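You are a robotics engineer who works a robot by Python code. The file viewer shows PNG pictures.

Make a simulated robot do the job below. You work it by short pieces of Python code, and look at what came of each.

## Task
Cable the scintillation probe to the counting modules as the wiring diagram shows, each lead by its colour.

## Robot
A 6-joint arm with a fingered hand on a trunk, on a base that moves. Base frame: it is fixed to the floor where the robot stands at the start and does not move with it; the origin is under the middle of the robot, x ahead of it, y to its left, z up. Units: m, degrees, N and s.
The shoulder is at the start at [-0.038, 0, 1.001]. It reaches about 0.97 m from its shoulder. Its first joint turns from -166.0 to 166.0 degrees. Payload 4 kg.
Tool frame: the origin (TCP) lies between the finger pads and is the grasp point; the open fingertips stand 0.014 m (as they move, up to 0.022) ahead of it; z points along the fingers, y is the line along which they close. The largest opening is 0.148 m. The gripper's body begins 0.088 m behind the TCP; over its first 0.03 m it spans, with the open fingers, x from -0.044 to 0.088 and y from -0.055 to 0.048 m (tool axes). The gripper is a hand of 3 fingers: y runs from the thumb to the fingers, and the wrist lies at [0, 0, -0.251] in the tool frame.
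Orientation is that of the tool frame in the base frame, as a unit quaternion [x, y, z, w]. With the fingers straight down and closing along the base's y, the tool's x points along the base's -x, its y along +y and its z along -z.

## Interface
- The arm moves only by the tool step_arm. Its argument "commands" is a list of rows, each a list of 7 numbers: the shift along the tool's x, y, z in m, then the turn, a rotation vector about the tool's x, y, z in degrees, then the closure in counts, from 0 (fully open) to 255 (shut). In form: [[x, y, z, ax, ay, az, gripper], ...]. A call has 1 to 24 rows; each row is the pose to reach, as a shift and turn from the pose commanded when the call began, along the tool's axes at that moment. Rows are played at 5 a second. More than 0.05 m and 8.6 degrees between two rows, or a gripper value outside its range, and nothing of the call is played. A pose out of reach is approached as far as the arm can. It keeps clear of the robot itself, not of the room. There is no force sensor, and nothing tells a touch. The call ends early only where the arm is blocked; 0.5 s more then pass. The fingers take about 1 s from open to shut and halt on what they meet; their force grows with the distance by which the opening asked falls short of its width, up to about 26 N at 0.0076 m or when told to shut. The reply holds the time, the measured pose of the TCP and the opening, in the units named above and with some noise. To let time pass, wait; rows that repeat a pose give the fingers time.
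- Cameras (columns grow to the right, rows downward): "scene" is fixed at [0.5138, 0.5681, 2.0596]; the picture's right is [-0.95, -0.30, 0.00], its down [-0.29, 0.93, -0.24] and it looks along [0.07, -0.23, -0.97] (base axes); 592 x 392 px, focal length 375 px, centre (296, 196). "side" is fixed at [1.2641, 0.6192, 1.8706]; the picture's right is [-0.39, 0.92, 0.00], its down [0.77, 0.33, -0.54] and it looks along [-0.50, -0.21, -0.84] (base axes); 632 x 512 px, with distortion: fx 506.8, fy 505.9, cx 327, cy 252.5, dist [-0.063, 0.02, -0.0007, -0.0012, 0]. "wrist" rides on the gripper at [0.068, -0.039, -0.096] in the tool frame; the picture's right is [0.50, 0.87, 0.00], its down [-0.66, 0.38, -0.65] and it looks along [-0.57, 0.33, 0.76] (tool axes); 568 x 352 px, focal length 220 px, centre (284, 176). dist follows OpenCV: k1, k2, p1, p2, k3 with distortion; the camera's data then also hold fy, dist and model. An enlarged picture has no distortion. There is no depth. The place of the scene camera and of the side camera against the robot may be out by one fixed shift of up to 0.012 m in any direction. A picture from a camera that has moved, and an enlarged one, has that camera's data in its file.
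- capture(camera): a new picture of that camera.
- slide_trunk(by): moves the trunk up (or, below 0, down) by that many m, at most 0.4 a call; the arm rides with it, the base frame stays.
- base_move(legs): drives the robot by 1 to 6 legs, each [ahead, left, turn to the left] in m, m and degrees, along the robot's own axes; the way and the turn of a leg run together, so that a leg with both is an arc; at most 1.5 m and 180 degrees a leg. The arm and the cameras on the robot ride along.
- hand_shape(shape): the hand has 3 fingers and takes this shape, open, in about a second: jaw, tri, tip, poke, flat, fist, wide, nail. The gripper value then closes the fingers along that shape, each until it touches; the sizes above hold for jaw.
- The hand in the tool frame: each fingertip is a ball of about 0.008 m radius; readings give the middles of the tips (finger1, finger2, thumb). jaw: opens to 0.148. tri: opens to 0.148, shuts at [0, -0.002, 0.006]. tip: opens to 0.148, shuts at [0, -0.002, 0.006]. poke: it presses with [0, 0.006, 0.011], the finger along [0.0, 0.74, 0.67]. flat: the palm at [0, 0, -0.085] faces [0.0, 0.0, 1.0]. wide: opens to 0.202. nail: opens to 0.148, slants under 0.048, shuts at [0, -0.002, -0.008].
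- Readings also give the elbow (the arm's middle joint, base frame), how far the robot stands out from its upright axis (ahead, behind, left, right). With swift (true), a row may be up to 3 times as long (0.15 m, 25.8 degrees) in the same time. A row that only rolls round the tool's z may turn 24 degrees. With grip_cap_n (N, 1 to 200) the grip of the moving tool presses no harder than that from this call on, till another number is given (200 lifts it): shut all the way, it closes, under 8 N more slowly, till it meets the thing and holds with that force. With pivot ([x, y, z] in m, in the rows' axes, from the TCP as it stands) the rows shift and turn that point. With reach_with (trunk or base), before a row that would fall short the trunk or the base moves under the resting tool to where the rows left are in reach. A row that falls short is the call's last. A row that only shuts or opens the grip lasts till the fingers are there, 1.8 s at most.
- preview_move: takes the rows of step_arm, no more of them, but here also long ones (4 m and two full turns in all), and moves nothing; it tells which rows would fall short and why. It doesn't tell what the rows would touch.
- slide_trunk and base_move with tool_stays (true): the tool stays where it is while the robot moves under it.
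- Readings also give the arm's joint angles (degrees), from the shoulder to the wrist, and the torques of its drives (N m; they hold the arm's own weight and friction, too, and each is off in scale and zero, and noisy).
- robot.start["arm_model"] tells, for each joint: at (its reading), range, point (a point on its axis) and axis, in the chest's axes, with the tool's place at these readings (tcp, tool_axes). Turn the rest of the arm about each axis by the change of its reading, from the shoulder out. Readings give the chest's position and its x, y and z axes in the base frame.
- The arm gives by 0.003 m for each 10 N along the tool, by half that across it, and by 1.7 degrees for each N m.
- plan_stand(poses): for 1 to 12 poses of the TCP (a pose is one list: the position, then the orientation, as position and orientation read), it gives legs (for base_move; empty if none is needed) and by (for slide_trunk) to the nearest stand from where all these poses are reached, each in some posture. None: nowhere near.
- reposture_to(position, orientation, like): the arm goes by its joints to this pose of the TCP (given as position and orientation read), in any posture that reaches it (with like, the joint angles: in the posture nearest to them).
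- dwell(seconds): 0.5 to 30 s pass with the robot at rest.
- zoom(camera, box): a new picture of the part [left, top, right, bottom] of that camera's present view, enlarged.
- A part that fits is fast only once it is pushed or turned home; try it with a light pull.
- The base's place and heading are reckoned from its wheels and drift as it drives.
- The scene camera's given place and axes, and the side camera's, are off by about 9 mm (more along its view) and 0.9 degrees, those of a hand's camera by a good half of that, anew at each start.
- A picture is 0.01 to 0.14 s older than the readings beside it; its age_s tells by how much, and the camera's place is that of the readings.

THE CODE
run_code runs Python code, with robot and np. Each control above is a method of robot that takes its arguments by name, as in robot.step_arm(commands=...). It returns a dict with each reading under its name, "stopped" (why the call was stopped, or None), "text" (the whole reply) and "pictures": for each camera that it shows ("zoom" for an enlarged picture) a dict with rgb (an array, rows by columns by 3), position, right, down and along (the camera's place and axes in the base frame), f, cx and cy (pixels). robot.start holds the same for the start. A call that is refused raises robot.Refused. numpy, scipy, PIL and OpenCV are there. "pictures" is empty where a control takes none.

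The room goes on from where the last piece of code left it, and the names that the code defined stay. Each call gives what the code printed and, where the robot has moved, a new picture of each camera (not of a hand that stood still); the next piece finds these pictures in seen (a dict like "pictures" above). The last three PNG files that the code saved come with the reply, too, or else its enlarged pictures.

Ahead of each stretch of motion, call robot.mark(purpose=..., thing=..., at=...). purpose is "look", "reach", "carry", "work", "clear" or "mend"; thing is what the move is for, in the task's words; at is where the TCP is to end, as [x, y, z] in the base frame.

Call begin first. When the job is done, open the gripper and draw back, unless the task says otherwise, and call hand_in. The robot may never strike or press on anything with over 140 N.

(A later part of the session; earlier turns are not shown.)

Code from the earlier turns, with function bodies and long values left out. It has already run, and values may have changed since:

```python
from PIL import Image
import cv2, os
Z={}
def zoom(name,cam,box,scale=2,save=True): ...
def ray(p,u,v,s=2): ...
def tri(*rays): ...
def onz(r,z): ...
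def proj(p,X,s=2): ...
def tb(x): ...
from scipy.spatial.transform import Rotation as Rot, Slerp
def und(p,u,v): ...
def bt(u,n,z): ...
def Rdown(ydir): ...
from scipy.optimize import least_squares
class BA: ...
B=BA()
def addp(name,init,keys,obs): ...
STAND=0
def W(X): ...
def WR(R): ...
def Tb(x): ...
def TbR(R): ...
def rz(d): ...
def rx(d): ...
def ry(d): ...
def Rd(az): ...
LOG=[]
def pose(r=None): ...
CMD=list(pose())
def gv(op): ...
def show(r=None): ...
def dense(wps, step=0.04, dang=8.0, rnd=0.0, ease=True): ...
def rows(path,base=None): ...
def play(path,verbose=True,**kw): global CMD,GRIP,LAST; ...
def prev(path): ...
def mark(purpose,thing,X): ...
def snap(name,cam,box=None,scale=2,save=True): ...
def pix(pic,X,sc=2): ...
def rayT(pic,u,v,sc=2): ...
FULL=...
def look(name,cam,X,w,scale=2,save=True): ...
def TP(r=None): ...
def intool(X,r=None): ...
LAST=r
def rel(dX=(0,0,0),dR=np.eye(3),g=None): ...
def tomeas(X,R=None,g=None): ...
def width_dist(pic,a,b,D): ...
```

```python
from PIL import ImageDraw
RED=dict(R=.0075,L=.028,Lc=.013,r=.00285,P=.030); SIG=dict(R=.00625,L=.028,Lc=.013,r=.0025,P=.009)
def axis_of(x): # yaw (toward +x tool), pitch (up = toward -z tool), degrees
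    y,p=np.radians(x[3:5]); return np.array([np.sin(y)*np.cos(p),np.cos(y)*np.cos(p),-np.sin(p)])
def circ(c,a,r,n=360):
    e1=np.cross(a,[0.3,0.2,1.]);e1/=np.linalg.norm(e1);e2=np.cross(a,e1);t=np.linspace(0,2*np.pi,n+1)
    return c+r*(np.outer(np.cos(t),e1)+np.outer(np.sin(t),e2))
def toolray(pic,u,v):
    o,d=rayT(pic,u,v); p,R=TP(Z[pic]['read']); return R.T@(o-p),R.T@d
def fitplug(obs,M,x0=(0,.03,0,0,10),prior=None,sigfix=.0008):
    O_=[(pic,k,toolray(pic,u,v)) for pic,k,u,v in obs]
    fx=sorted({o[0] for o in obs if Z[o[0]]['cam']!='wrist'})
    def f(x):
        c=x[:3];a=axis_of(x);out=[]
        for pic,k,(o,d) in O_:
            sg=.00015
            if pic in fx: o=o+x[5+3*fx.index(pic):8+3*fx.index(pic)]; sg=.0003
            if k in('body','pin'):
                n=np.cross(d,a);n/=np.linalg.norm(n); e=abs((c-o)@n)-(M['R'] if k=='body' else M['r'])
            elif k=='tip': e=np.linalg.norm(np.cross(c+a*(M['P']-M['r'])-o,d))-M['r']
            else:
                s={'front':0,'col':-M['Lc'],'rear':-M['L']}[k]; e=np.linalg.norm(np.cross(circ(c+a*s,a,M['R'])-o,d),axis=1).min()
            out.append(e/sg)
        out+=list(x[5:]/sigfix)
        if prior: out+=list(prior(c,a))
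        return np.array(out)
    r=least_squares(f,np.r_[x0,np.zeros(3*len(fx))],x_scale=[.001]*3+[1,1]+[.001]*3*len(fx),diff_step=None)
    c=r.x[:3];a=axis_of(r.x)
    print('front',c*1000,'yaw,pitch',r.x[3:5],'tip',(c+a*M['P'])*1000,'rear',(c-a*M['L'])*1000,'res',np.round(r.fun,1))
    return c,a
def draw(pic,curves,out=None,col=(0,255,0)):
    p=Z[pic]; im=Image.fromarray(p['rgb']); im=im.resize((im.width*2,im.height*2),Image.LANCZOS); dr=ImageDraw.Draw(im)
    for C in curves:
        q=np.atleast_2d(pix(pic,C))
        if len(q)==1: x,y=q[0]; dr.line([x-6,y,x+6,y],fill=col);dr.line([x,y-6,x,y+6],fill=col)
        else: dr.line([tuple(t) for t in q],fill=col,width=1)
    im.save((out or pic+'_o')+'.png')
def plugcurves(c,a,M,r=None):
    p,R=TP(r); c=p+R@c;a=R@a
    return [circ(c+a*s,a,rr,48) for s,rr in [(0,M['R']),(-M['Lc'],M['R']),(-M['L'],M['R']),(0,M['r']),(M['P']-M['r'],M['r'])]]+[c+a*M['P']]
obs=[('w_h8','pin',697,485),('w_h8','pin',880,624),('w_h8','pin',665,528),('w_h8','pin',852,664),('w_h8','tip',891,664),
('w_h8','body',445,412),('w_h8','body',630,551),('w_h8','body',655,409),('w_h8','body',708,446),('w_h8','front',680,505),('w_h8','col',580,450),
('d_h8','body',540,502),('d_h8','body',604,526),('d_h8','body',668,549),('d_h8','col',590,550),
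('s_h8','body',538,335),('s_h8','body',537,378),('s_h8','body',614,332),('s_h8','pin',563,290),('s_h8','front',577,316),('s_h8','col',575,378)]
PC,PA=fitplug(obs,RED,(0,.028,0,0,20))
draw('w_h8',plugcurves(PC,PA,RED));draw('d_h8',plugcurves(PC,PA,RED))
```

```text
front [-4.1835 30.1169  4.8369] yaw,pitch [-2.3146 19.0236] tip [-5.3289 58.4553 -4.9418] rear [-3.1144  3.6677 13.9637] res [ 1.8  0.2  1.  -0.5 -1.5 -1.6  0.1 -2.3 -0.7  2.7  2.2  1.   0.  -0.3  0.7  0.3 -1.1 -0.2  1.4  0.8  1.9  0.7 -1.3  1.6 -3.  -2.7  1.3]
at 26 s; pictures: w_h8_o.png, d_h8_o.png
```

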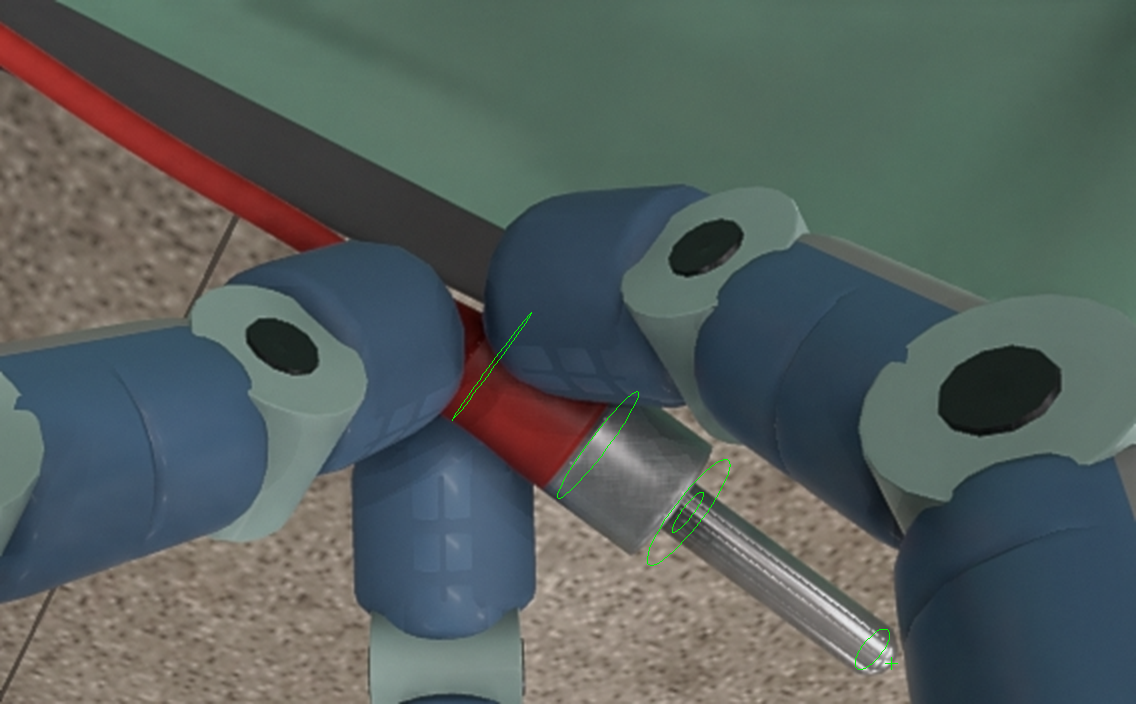

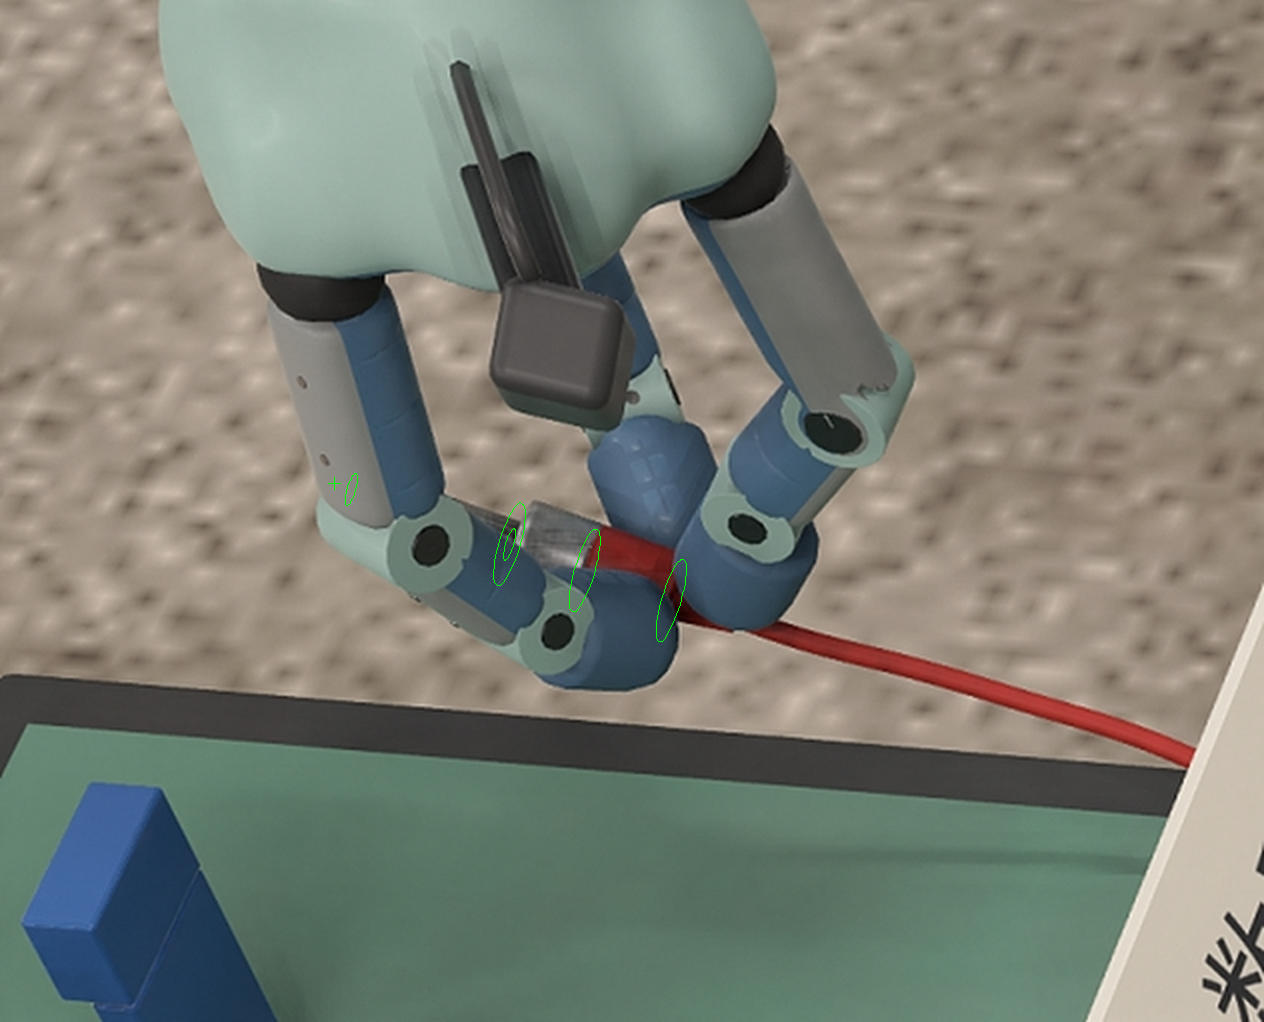

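```python
def fitplug(obs,M,x0=(0,.03,0,0,10),prior=None,sigfix=.0008,free=False):
    O_=[(pic,k,toolray(pic,u,v)) for pic,k,u,v in obs]
    fx=sorted({o[0] for o in obs if Z[o[0]]['cam']!='wrist'})
    ks=['R','L','Lc','r','P']; nx=5+3*len(fx)
    def f(x):
        c=x[:3];a=axis_of(x);out=[]
        m={k:M[k]+(x[nx+i] if free else 0) for i,k in enumerate(ks)}
        for pic,k,(o,d) in O_:
            sg=.0002
            if pic in fx: o=o+x[5+3*fx.index(pic):8+3*fx.index(pic)]; sg=.0003
            if k in('body','pin'):
                n=np.cross(d,a);n/=np.linalg.norm(n); e=abs((c-o)@n)-(m['R'] if k=='body' else m['r'])
            elif k=='tip': e=np.linalg.norm(np.cross(c+a*(m['P']-m['r'])-o,d))-m['r']
            else:
                s={'front':0,'col':-m['Lc'],'rear':-m['L']}[k.rstrip('c')] 
                op=o-c-a*((o-c)@a); dp=d-a*(d@a); t=-(op@dp)/(dp@dp)
                if not k.endswith('c'):
                    h=m['R']**2-np.sum((op+t*dp)**2); t-=np.sqrt(max(h,0)/(dp@dp))
                e=(o+t*d-c)@a-s
            out.append(e/sg)
        out+=list(x[5:nx]/sigfix)+list(x[nx:]/np.array([.0002,.0006,.0006,.0002,.0006]))
        if prior: out+=list(prior(c,a))
        return np.array(out)
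    r=least_squares(f,np.r_[x0,np.zeros(3*len(fx)+5)],x_scale=[.001]*3+[1,1]+[.001]*(3*len(fx)+5))
    c=r.x[:3];a=axis_of(r.x)
    print('front',c*1000,'yaw,pitch',r.x[3:5],'tip',(c+a*M['P'])*1000,'rear',(c-a*M['L'])*1000,'res',np.round(r.fun,1))
    if free: print({k:round((M[k]+r.x[nx+i])*1000,2) for i,k in enumerate(ks)})
    return c,a
def pinch(r=None,sig=.0005):
    t=np.array((r or LAST)['fingertips']); m=(t[0]+t[1])/2
    return lambda c,a:[((c+a*((m-c)@a))[0]-m[0])/sig]
obs=[('w_h8','pin',697,485),('w_h8','pin',880,624),('w_h8','pin',665,528),('w_h8','pin',852,664),('w_h8','tip',891,664),
('w_h8','body',445,412),('w_h8','body',630,551),('w_h8','body',655,409),('w_h8','body',708,446),('w_h8','front',680,505),('w_h8','frontc',637,552),('w_h8','frontc',710,450),('w_h8','col',580,449),
('d_h8','body',540,502),('d_h8','body',604,526),('d_h8','body',668,549),('d_h8','col',590,550),
('s_h8','body',538,335),('s_h8','body',537,378),('s_h8','body',614,332),('s_h8','pin',563,290),('s_h8','front',577,316),('s_h8','col',575,378)]
PC,PA=fitplug(obs,RED,(0,.028,0,0,20),pinch(),free=True)
draw('w_h8',plugcurves(PC,PA,RED));draw('s_h8',plugcurves(PC,PA,RED))
```

```text
front [-0.4733 24.6503  0.1318] yaw,pitch [-0.5197 21.9153] tip [ -0.7257  52.4813 -11.0653] rear [-0.2377 -1.3252 10.5824] res [ 0.8 -0.6  0.2 -0.9 -0.1 -1.  -0.1 -1.6 -0.6 -1.   1.3 -0.6  0.3  0.4 -0.2 -0.2  0.2  0.9  0.1  1.4  0.4 -0.3  0.3  0.1 -0.3  0.3 -0.2 -0.   0.  -1.8  0.
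 -1.7 -0.2 -0.4 -1. ]
{'R': np.float64(7.14), 'L': np.float64(28.0), 'Lc': np.float64(11.96), 'r': np.float64(2.8), 'P': np.float64(29.76)}
at 26 s; pictures: w_h8_o.png, s_h8_o.png
```

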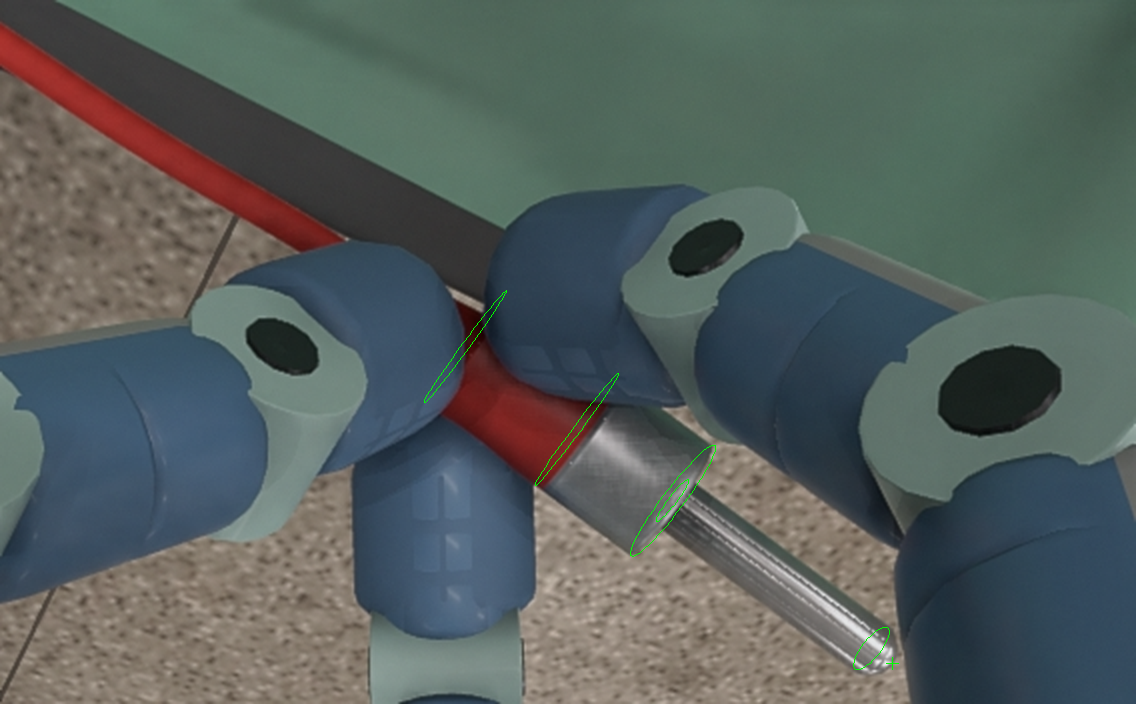

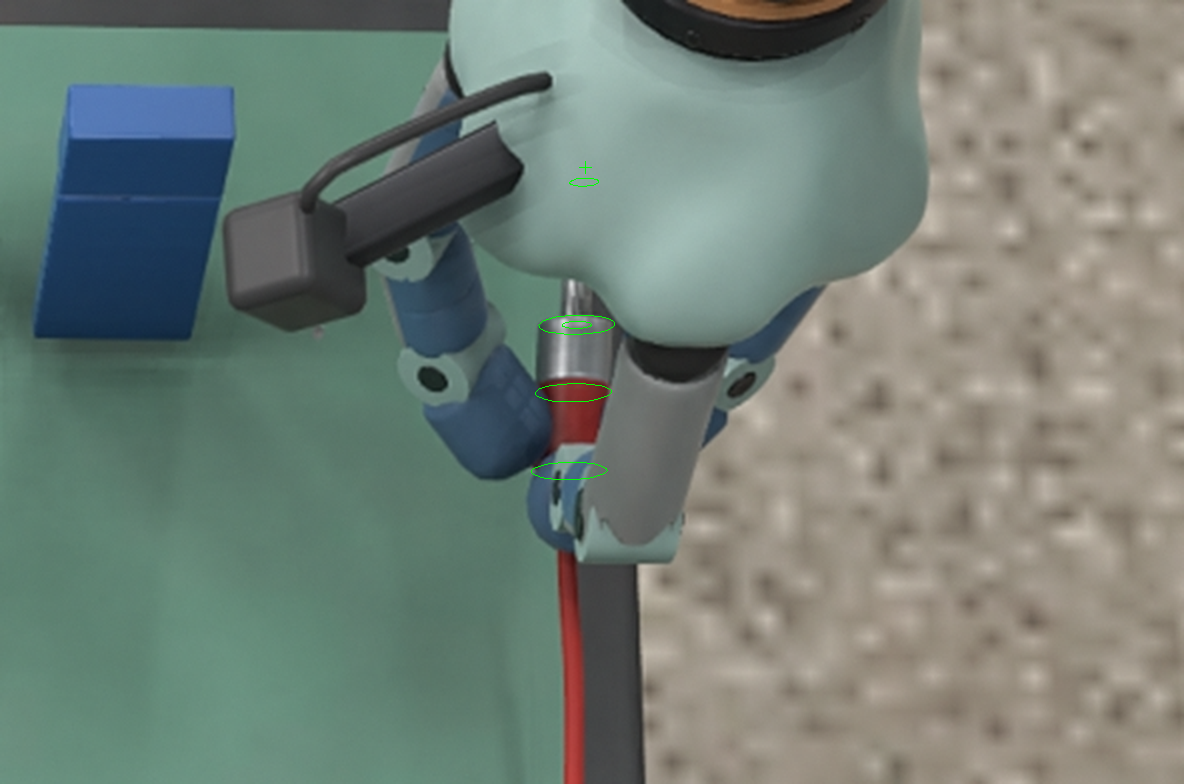

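```python
RED=dict(R=.0072,L=.028,Lc=.0122,r=.0028,P=.030)
for n,uv in {'knee1':(1228,520),'knee2':(1198,640)}.items():
    Z['sc0']=FULL['scene']; print(n,[onz(rayT('sc0',*uv,3),z) for z in (.3,.45)])
print('body front',onz(rayT('sc0',1380,560,3),.85),'centre',Tb([0,0,0]))
path=dense([([-0.2,-0.30,1.02],Rd(-90),255),([-0.2,-0.15,1.15],Rd(-90),255),([-0.18,0.08,1.15],Rd(-90),255),([-0.15,0.28,1.07],Rd(-90),255)],step=0.04,rnd=1.5)
print(len(path));prev(path)
mark('carry','red lead, far plug',[-0.15,0.28,1.07])
play(path)
snap('w_h9','wrist',[200,90,400,214]);
snap('s_lead','scene',[230,70,520,270]);
```

```text
knee1 [array([-0.4967, -0.101 ,  0.3   ]), array([-0.4507, -0.0552,  0.45  ])]
knee2 [array([-0.4405,  0.0977,  0.3   ]), array([-0.3993,  0.1265,  0.45  ])]
body front [-0.493   0.1089  0.85  ] centre [-0.6181  0.0376  0.    ]
20
every row is in reach
fingertips at the last pose, as now bent (base frame): [[0.393, 0.364, 1.065], [0.37, 0.358, 1.065], [0.378, 0.374, 1.066]]
t 30.3 stopped None TCP [-0.1499  0.2806  1.0691] z [-0.0009 -0.0059 -1.    ] yaz -90.1 w 0.012
  cmd-meas mm [-0.1074 -0.5948  0.9   ] deg [ 0.3401 -0.0495  0.1074]
  tips [[0.0126, 0.0038, 0.0053], [-0.0121, 0.0042, 0.0052], [-0.0002, -0.0088, 0.0042]] q [-46.7, 19.7, 0.0, 67.5, -8.5, 85.2, 120.5] tau [-2.71, -21.31, -0.35, -5.8, 0.23, -0.08, 0.02]
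at 32 s; pictures: scene, wrist, side, w_h9.png, s_lead.png
```

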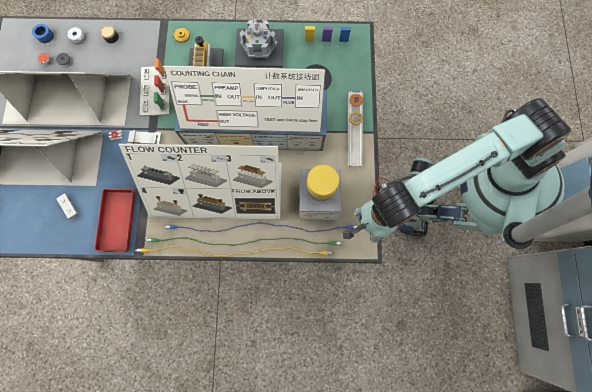

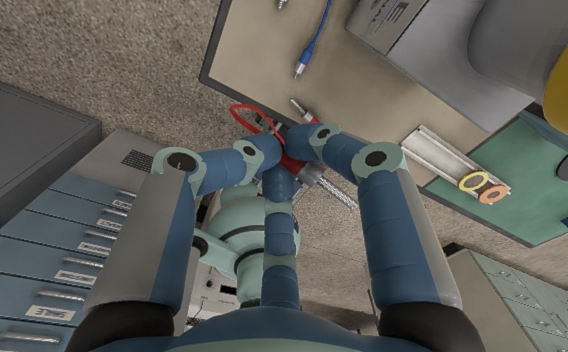

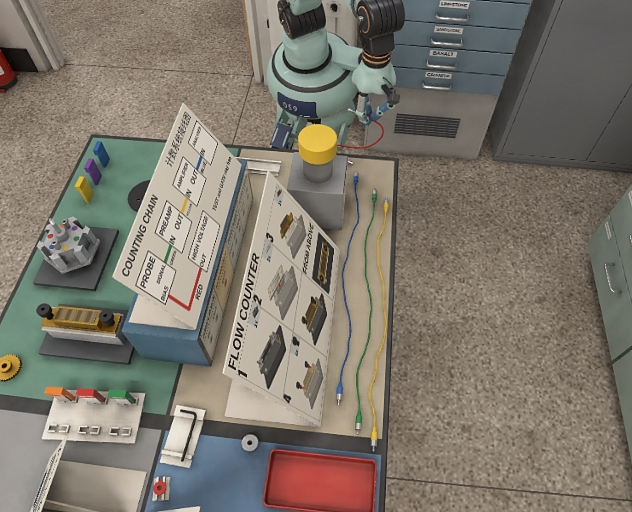

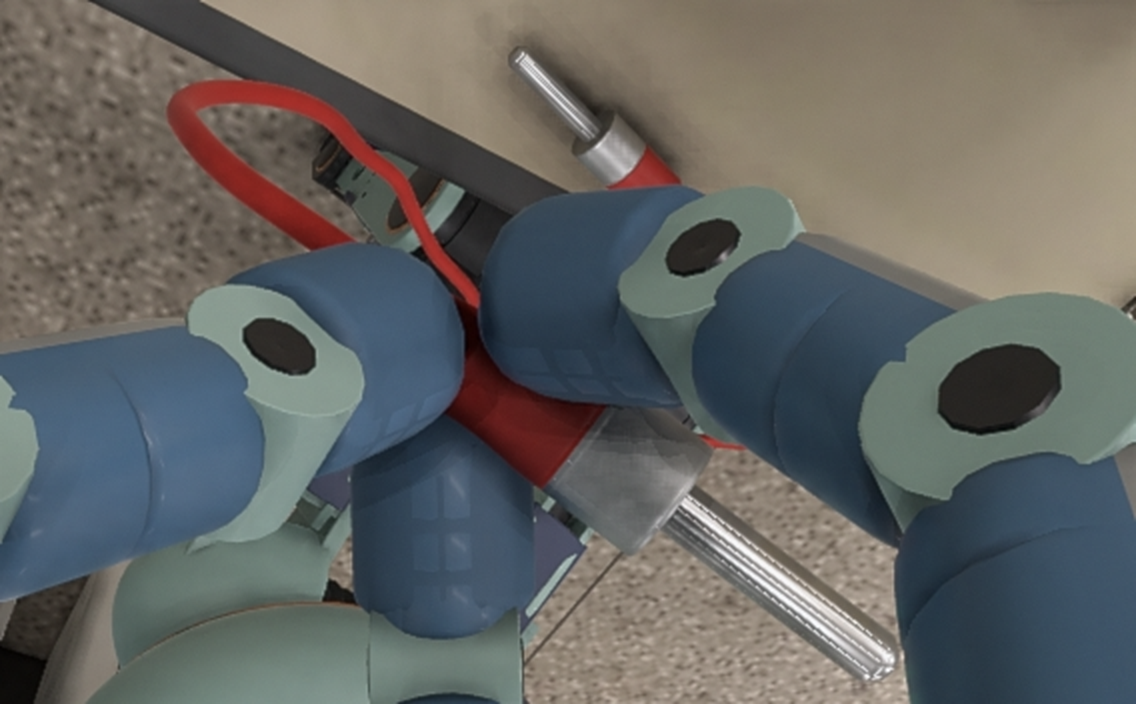

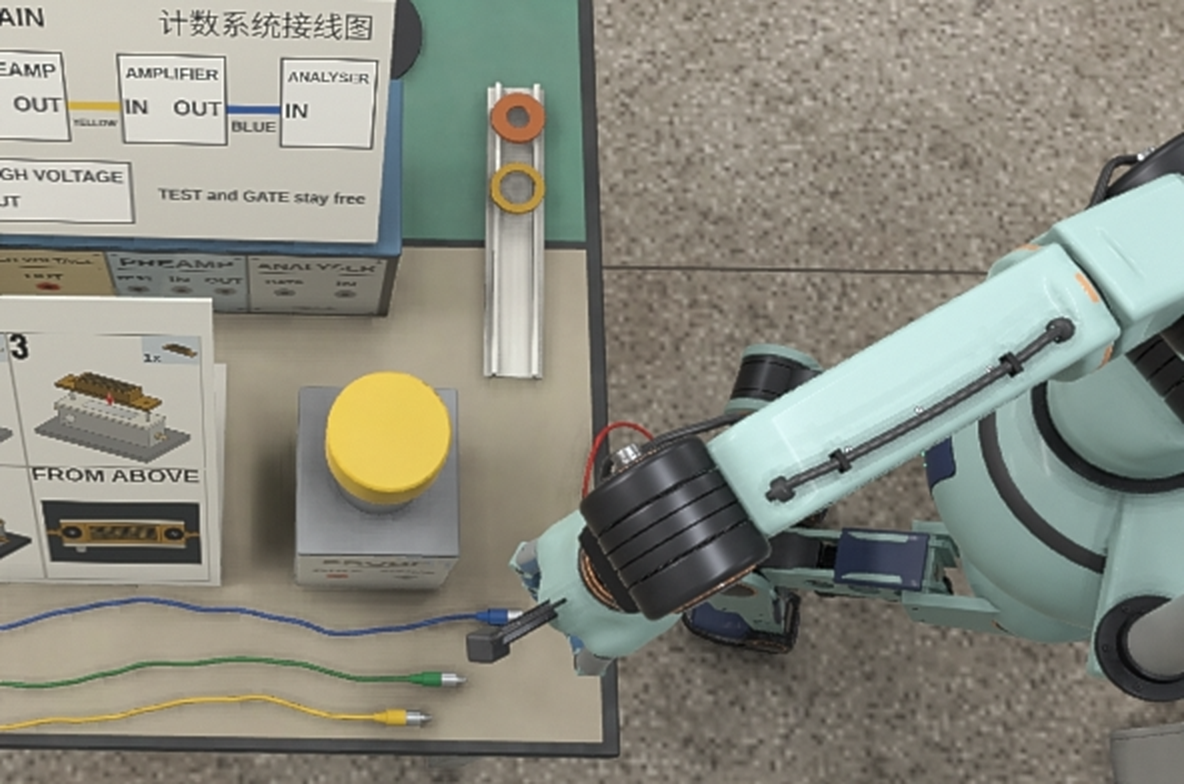

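```python
snap('w_h9f','wrist',[0,0,568,352],save=False)
mark('carry','red lead, far plug',[-0.15,0.28,1.07])
def after(r):
    global LAST,CMD
    LAST=r; LOG.append({k:v for k,v in r.items() if k!='pictures'}); CMD=list(pose()); print(r['text']); show()
    x,y,h=r['robot x, y, heading']; print('base in bench',Tb([x,y,0]),h-np.degrees(B.par[f'ot{STAND}']))
after(robot.base_move(legs=[[-0.02,0.37,0],[0,0.548,-73.1],[0.06,0.36,0]],tool_stays=True))
```

```text
clock: 59.4
position: [0.3914, 0.3698, 1.0691]
orientation: [0.989, 0.151, 0.001, 0.0]
grip_width: 0.0108
shape: jaw
fingertips: [[0.0126, 0.0038, 0.0053], [-0.0112, 0.0034, 0.0055], [-0.0006, -0.0082, 0.0038]]
joint angles: [48.8, 20.5, 0.0, 66.6, 8.6, 85.5, -48.0]
joint torques: [2.23, -21.1, -0.17, -5.94, 0.14, 0.04, 0.05]
elbow: [0.5649, 0.6705, 1.3076]
trunk travel left (down, up): [-0.15, 0.167]
robot x, y, heading: [0.6422, 0.8411, -71.5]
stands out: [0.423, 0.316, 0.349, 0.439]
chest position: [0.6172, 0.9036, 1.0073]
chest axes: [[0.309, -0.9306, -0.1961], [0.9491, 0.3151, 0.0], [0.0617, -0.1861, 0.9806]]
cut short: leg 2
t 59.4 stopped None TCP [-0.1376  0.2806  1.0691] z [ 0.002  -0.0003 -1.    ] yaz -89.2 w 0.0108
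  cmd-meas mm [0. 0. 0.] deg [0. 0. 0.]
  tips [[0.0126, 0.0038, 0.0053], [-0.0112, 0.0034, 0.0055], [-0.0006, -0.0082, 0.0038]] q [48.8, 20.5, 0.0, 66.6, 8.6, 85.5, -48.0] tau [2.23, -21.1, -0.17, -5.94, 0.14, 0.04, 0.05]
base in bench [0.237 0.661 0.   ] -88.0458503574218
at 59 s; pictures: scene, wrist, side, 085_zoom.png
```

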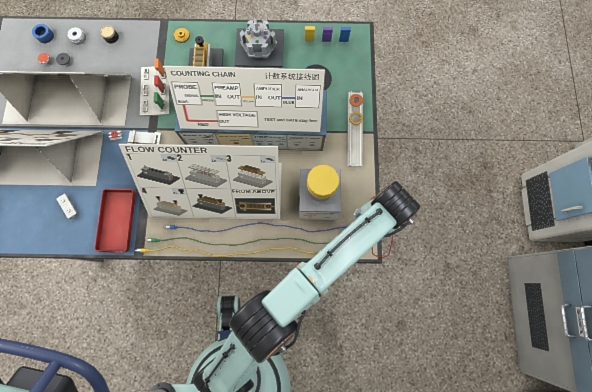

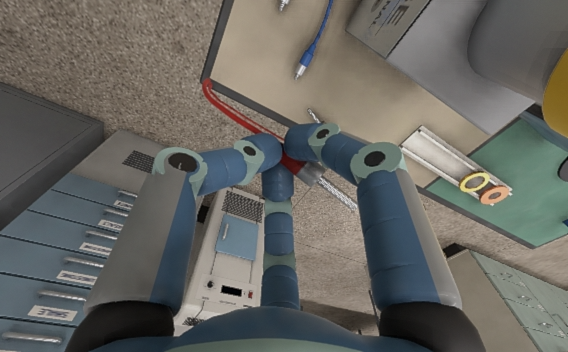

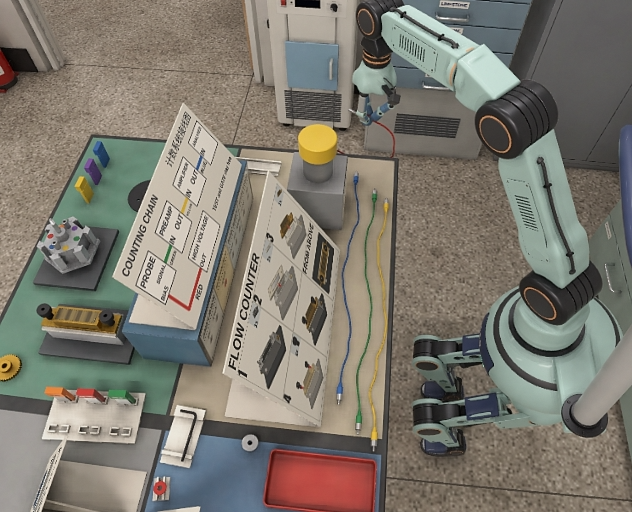

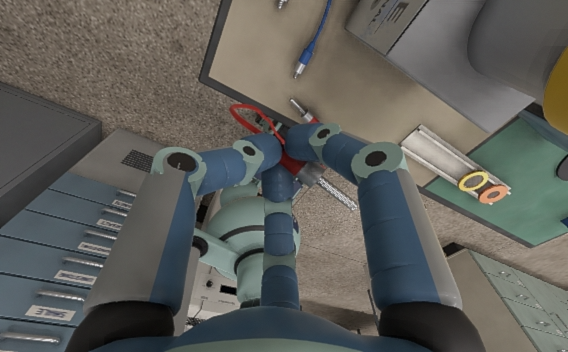

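```python
STAND=1; B.stand(1,B.par['ox0']+0.012,B.par['oy0']+0.003,B.par['ot0'])
snap('s_A2','scene',[330,170,450,270]);
snap('d_A2','side',[310,90,430,190]);
snap('w_h10','wrist',[180,0,460,174]);
```

```text
at 59 s; pictures: s_A2.png, d_A2.png, w_h10.png
```

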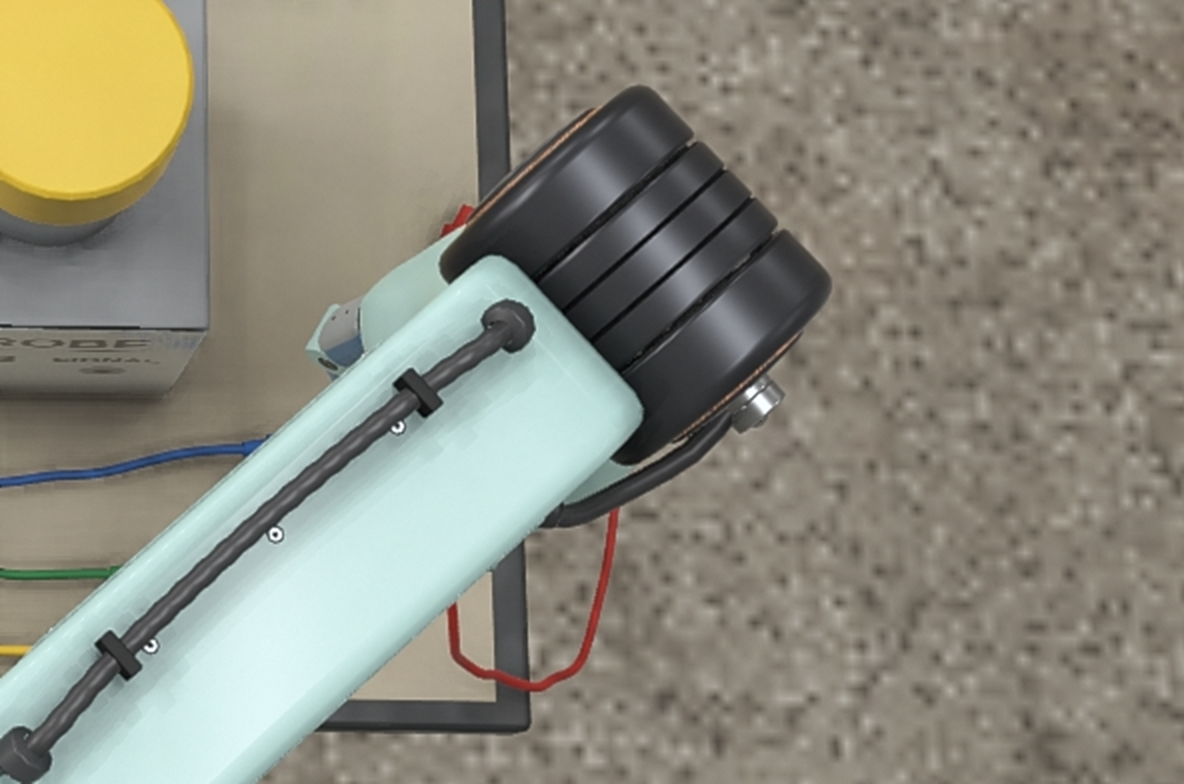

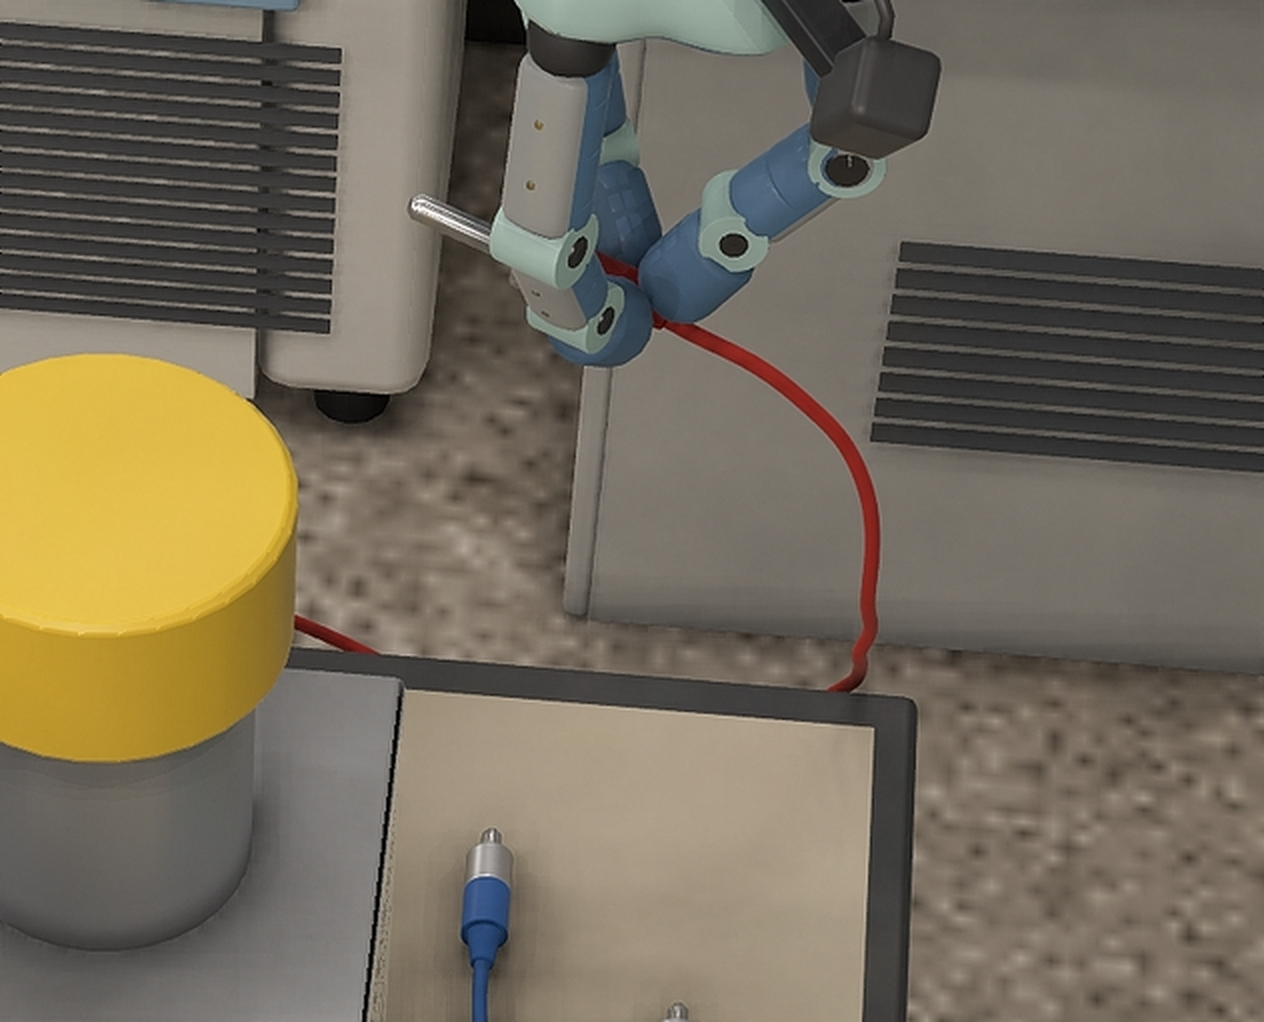

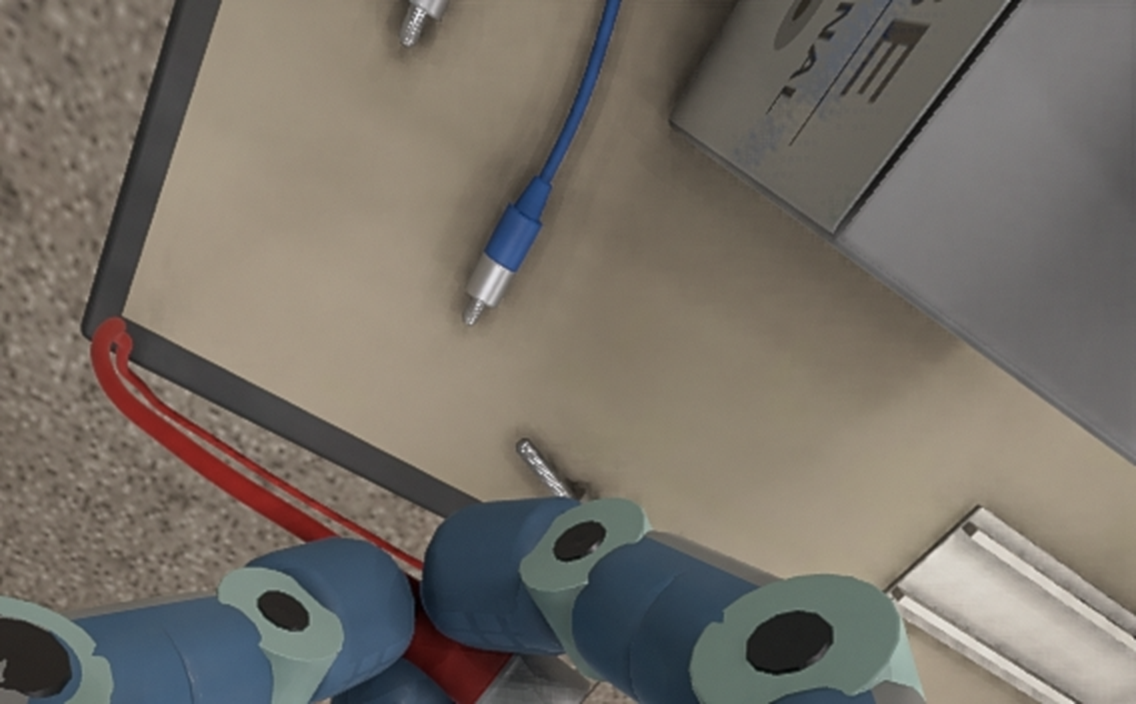

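```python
def rid(p):
    r=p.get('read'); return None if (r is None or p['cam']!='wrist') else 'R%.1f'%r['clock']
_cam=BA.cam
def cam2(s,p,par=None):
    par=par or s.par; R,t=_cam(s,p,par); k=rid(p)
    if k and k+'t0' in par:
        d=np.array([par[f'{k}t{i}'] for i in range(3)]); w=cv2.Rodrigues(np.array([par[f'{k}r{i}'] for i in range(3)],float))[0]
        Rt,ot=s.T(p['stand'],par); c=Rt.T@(np.array(p['read']['position'])-ot)
        return w@R,c+w@(t-c)+d
    return R,t
BA.cam=cam2
def see2(s,pic,name,u,v,sig=1.5,sc=2):
    k=rid(Z[pic])
    if k:
        for i in range(3): s.add(f'{k}t{i}',0.,.0006); s.add(f'{k}r{i}',0.,np.radians(.12))
    s.obs.append((pic,name,u/sc,v/sc,sig/sc))
BA.see=see2
for o in list(B.obs):
    k=rid(Z[o[0]])
    if k:
        for i in range(3): B.add(f'{k}t{i}',0.,.0006); B.add(f'{k}r{i}',0.,np.radians(.12))
def TP(r=None):
    r=r or LAST; p,R=pose(r); p=Tb(p);R=TbR(R); k='R%.1f'%r['clock']
    if k+'t0' in B.par:
        p=p+np.array([B.par[f'{k}t{i}'] for i in range(3)]); R=Rot.from_rotvec([B.par[f'{k}r{i}'] for i in range(3)]).as_matrix()@R
    return p,R
def free(name,obs):
    x,e=tri(*[rayT(*o[:3]) for o in obs]); addp(name,x,(None,None,None),obs)
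addp('blue tip',0,0,[('w_h10',469,323,2),('d_A2',492,828,3)]);addp('green tip',0,0,[('w_h10',407,47,2)])
addp('probe top fn',0,0,[('w_h10',834,238,3),('d_A2',403,682,3)]);addp('probe bot fn',0,0,[('w_h10',671,123,3)])
addp('corner',[-.22,.37,.86],(None,None,'zt'),[('w_h10',81,331,3),('d_A2',917,701,3),('s_A2',531,733,3)])
free('h10a',[('w_h10',580,541,2),('d_A2',605,319,2)]);free('h10b',[('w_h10',282,610,2),('d_A2',733,244,2)]);free('h10c',[('w_h10',790,642,2),('d_A2',577,250,2)])
addp('blue tip',0,0,[('w_h9f',595,157,3)])
addp('dom a',0,0,[('w_h5f',852,175,2)]) if False else None
Z['w_h5f']['stand']=0
B.solve(2.5)
def rep(): print({k:(round(float(v),4),round(float(B.sd[k]),4)) for k,v in B.par.items() if '.' not in k and not k.startswith(('scene','side','wrist','R'))})
rep(); print(B.X('bias'),B.X('signal'),TP()[0])
```

```text
s_mod1 bin top ff px [-2.2  7.5] mm [-0.5  1.7]
d_h2 fix px [-15.4   1. ] mm [-3.4  0.2]
cost 73.5 n 266
scene [-7.6153  0.2874  8.6441] [-0.5127 -0.0547 -0.3406]
side [-2.4655 -9.5267  1.1665] [ 0.2609  0.6474 -0.1049]
wrist [ 2.3434  5.491  -3.3805] [ 0.1506 -0.4746  0.594 ]
{'ox0': (0.6042, 0.0013), 'oy0': (0.1396, 0.001), 'ot0': (0.286, 0.0033), 'zt': (0.8645, 0.001), 'pu1': (0.0347, 0.0008), 'pn1': (0.2333, 0.0007), 'pz': (1.0001, 0.001), 'pu0': (-0.0824, 0.0008), 'bu1': (0.4148, 0.0013), 'bz': (1.0008, 0.0011), 'bu0': (-0.0388, 0.0007), 'su1': (0.5124, 0.0017), 'sn': (0.0887, 0.001), 'sz': (1.1255, 0.002), 'su0': (0.0967, 0.0011), 'sz0': (0.8702, 0.0027), 'zs': (0.9158, 0.0012), 'pn0': (0.1065, 0.0006), 'bn0': (-0.1466, 0.0008), 'zp': (0.9099, 0.003), 'zB': (0.868, 0.0009), 'ox1': (0.6165, 0.002), 'oy1': (0.1514, 0.0021), 'ot1': (0.2985, 0.0076)}
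[0.0027 0.2333 0.9099] [-0.0512  0.2333  0.9099] [-0.1509  0.2749  1.0698]
at 59 s; pictures: none, as the robot has not moved
```

```python
B.add('zdom',.865,.01)
for k in ['dom a','dom b']: B.pts[k][2]=('zdom',0.)
B.fix=[f for f in B.fix if not (f[0] in('d_h2','d_h1b') and f[3]>370 )]
B.solve(2.5); rep()
mark('carry','red lead, far plug',[0.003,0.30,0.90])
play(dense([([-0.08,0.325,1.03],Rd(-90),255),([0.003,0.325,0.955],Rd(-90),255)],step=0.03,rnd=1.5))
snap('w_h11','wrist',[220,0,560,211]);
look('d_h11','side',[0,0.27,0.93],90)
snap('s_A3','scene',[290,160,450,266]);
```

```text
d_h2 fix px [ 0.4 12. ] mm [0.1 2.7]
cost 50.9 n 262
scene [-9.8904  4.2413  4.5122] [-0.4176 -0.0106 -0.3008]
side [-1.0313 -2.343  -2.4628] [0.4534 0.6297 0.1028]
wrist [ 1.8603  5.2278 -3.2522] [ 0.1914 -0.4006  0.4923]
{'ox0': (0.6049, 0.0012), 'oy0': (0.1405, 0.001), 'ot0': (0.285, 0.0031), 'zt': (0.8607, 0.0012), 'pu1': (0.0349, 0.0008), 'pn1': (0.2346, 0.0007), 'pz': (0.9976, 0.0011), 'pu0': (-0.0828, 0.0008), 'bu1': (0.4168, 0.0014), 'bz': (0.9991, 0.0012), 'bu0': (-0.0389, 0.0007), 'su1': (0.5153, 0.0018), 'sn': (0.0893, 0.001), 'sz': (1.1236, 0.002), 'su0': (0.0973, 0.0011), 'sz0': (0.8669, 0.0028), 'zs': (0.9137, 0.0013), 'pn0': (0.1071, 0.0006), 'bn0': (-0.1471, 0.0008), 'zp': (0.908, 0.003), 'zB': (0.8685, 0.001), 'ox1': (0.6176, 0.002), 'oy1': (0.1499, 0.002), 'ot1': (0.3001, 0.0074), 'zdom': (0.8672, 0.001)}
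t 61.5 stopped None TCP [0.0028 0.326  0.9537] z [-0.0003 -0.002  -1.    ] yaz -89.8 w 0.0116
  cmd-meas mm [ 0.2259 -1.0072  1.3   ] deg [ 0.1133 -0.0171 -0.1657]
  tips [[0.0126, 0.0038, 0.0053], [-0.0112, 0.0034, 0.0055], [0.0001, -0.0078, 0.003]] q [36.0, 2.7, 0.0, 110.3, 7.8, 58.1, -38.6] tau [1.09, -14.03, -0.44, -5.38, 0.29, 0.05, 0.03]
at 62 s; pictures: scene, wrist, side, w_h11.png, d_h11.png, s_A3.png
```

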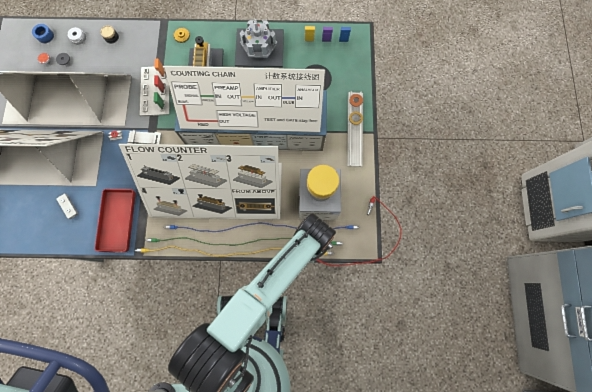

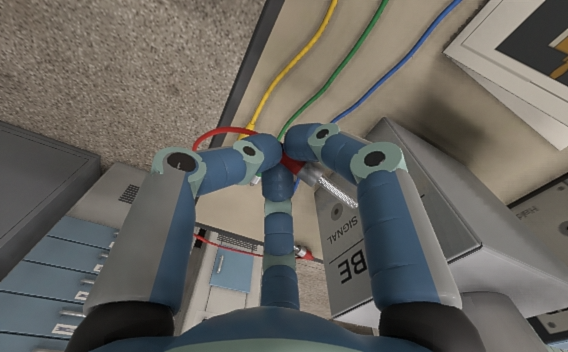

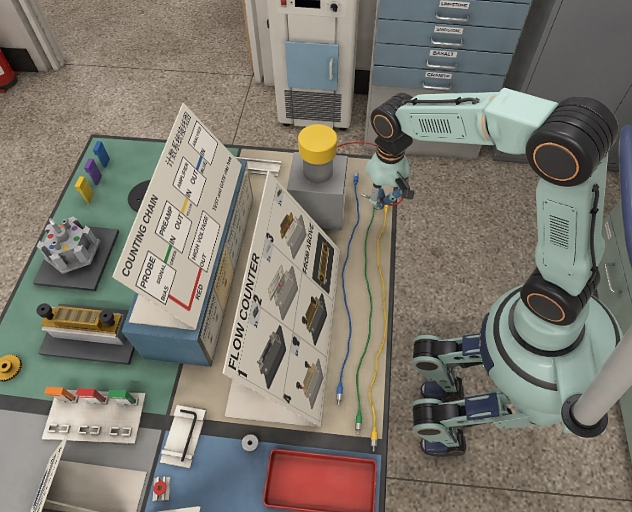

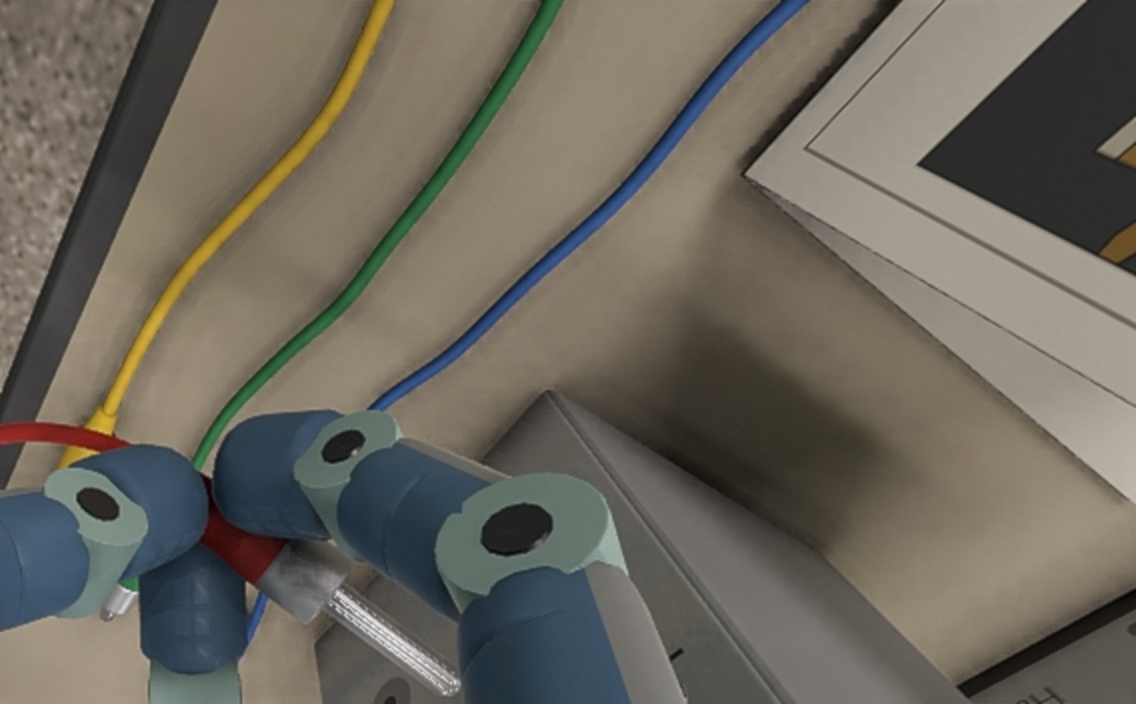

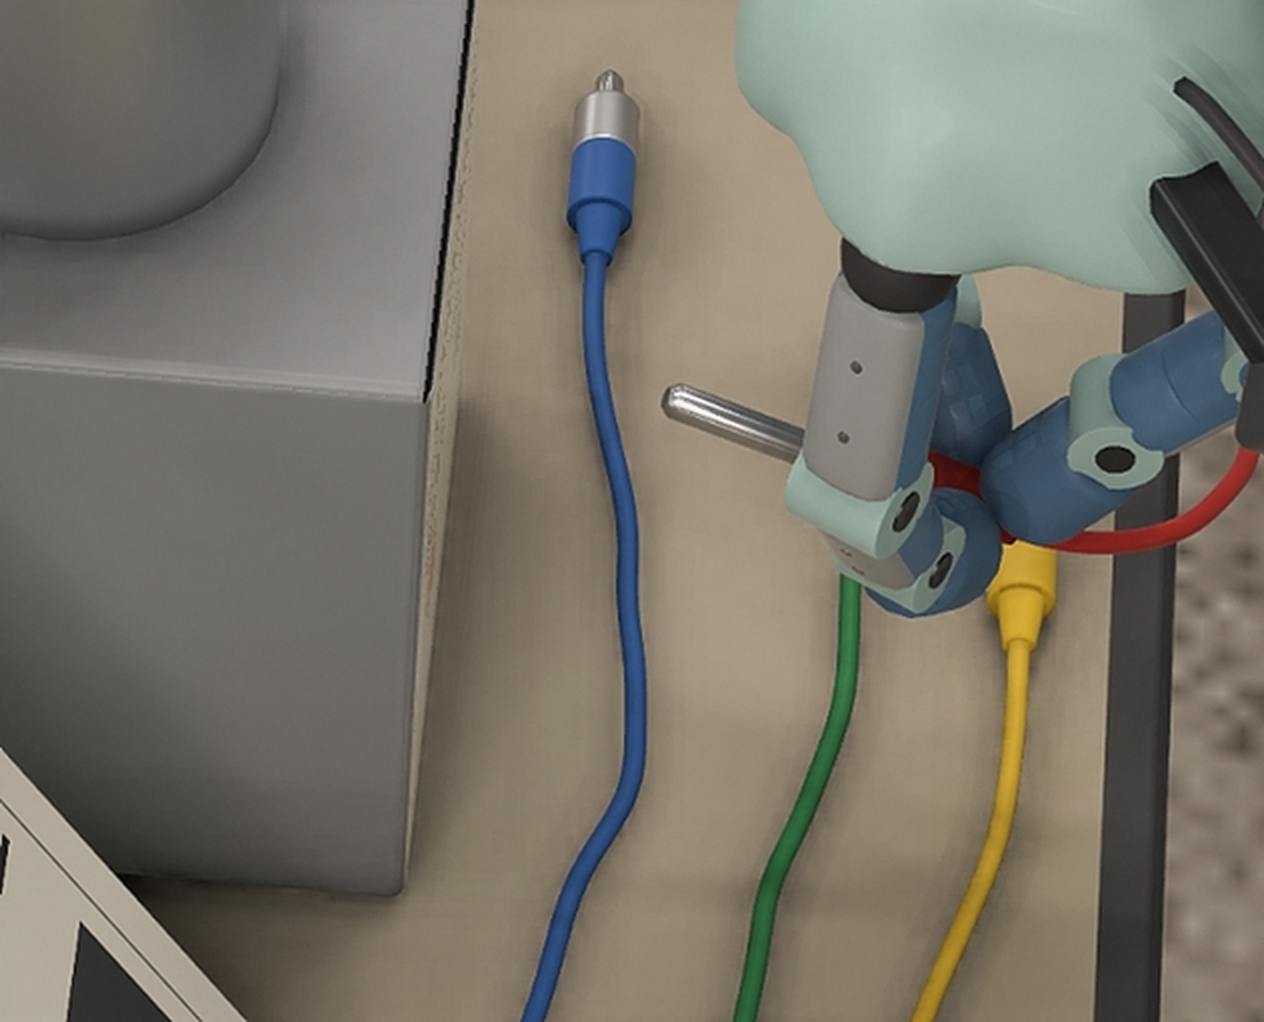

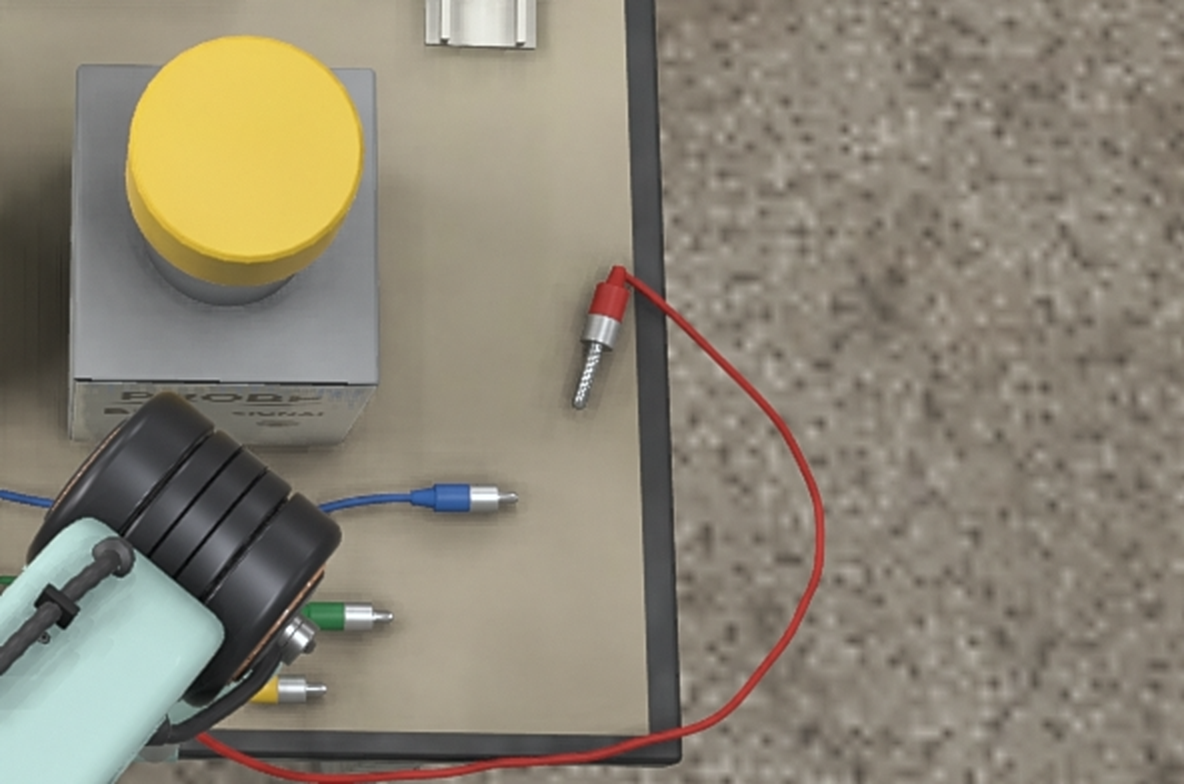

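```python
snap('w_h11b','wrist',[290,160,490,284]);
look('d_h11b','side',[0,0.245,0.915],40);
```

```text
at 62 s; pictures: w_h11b.png, d_h11b.png
```

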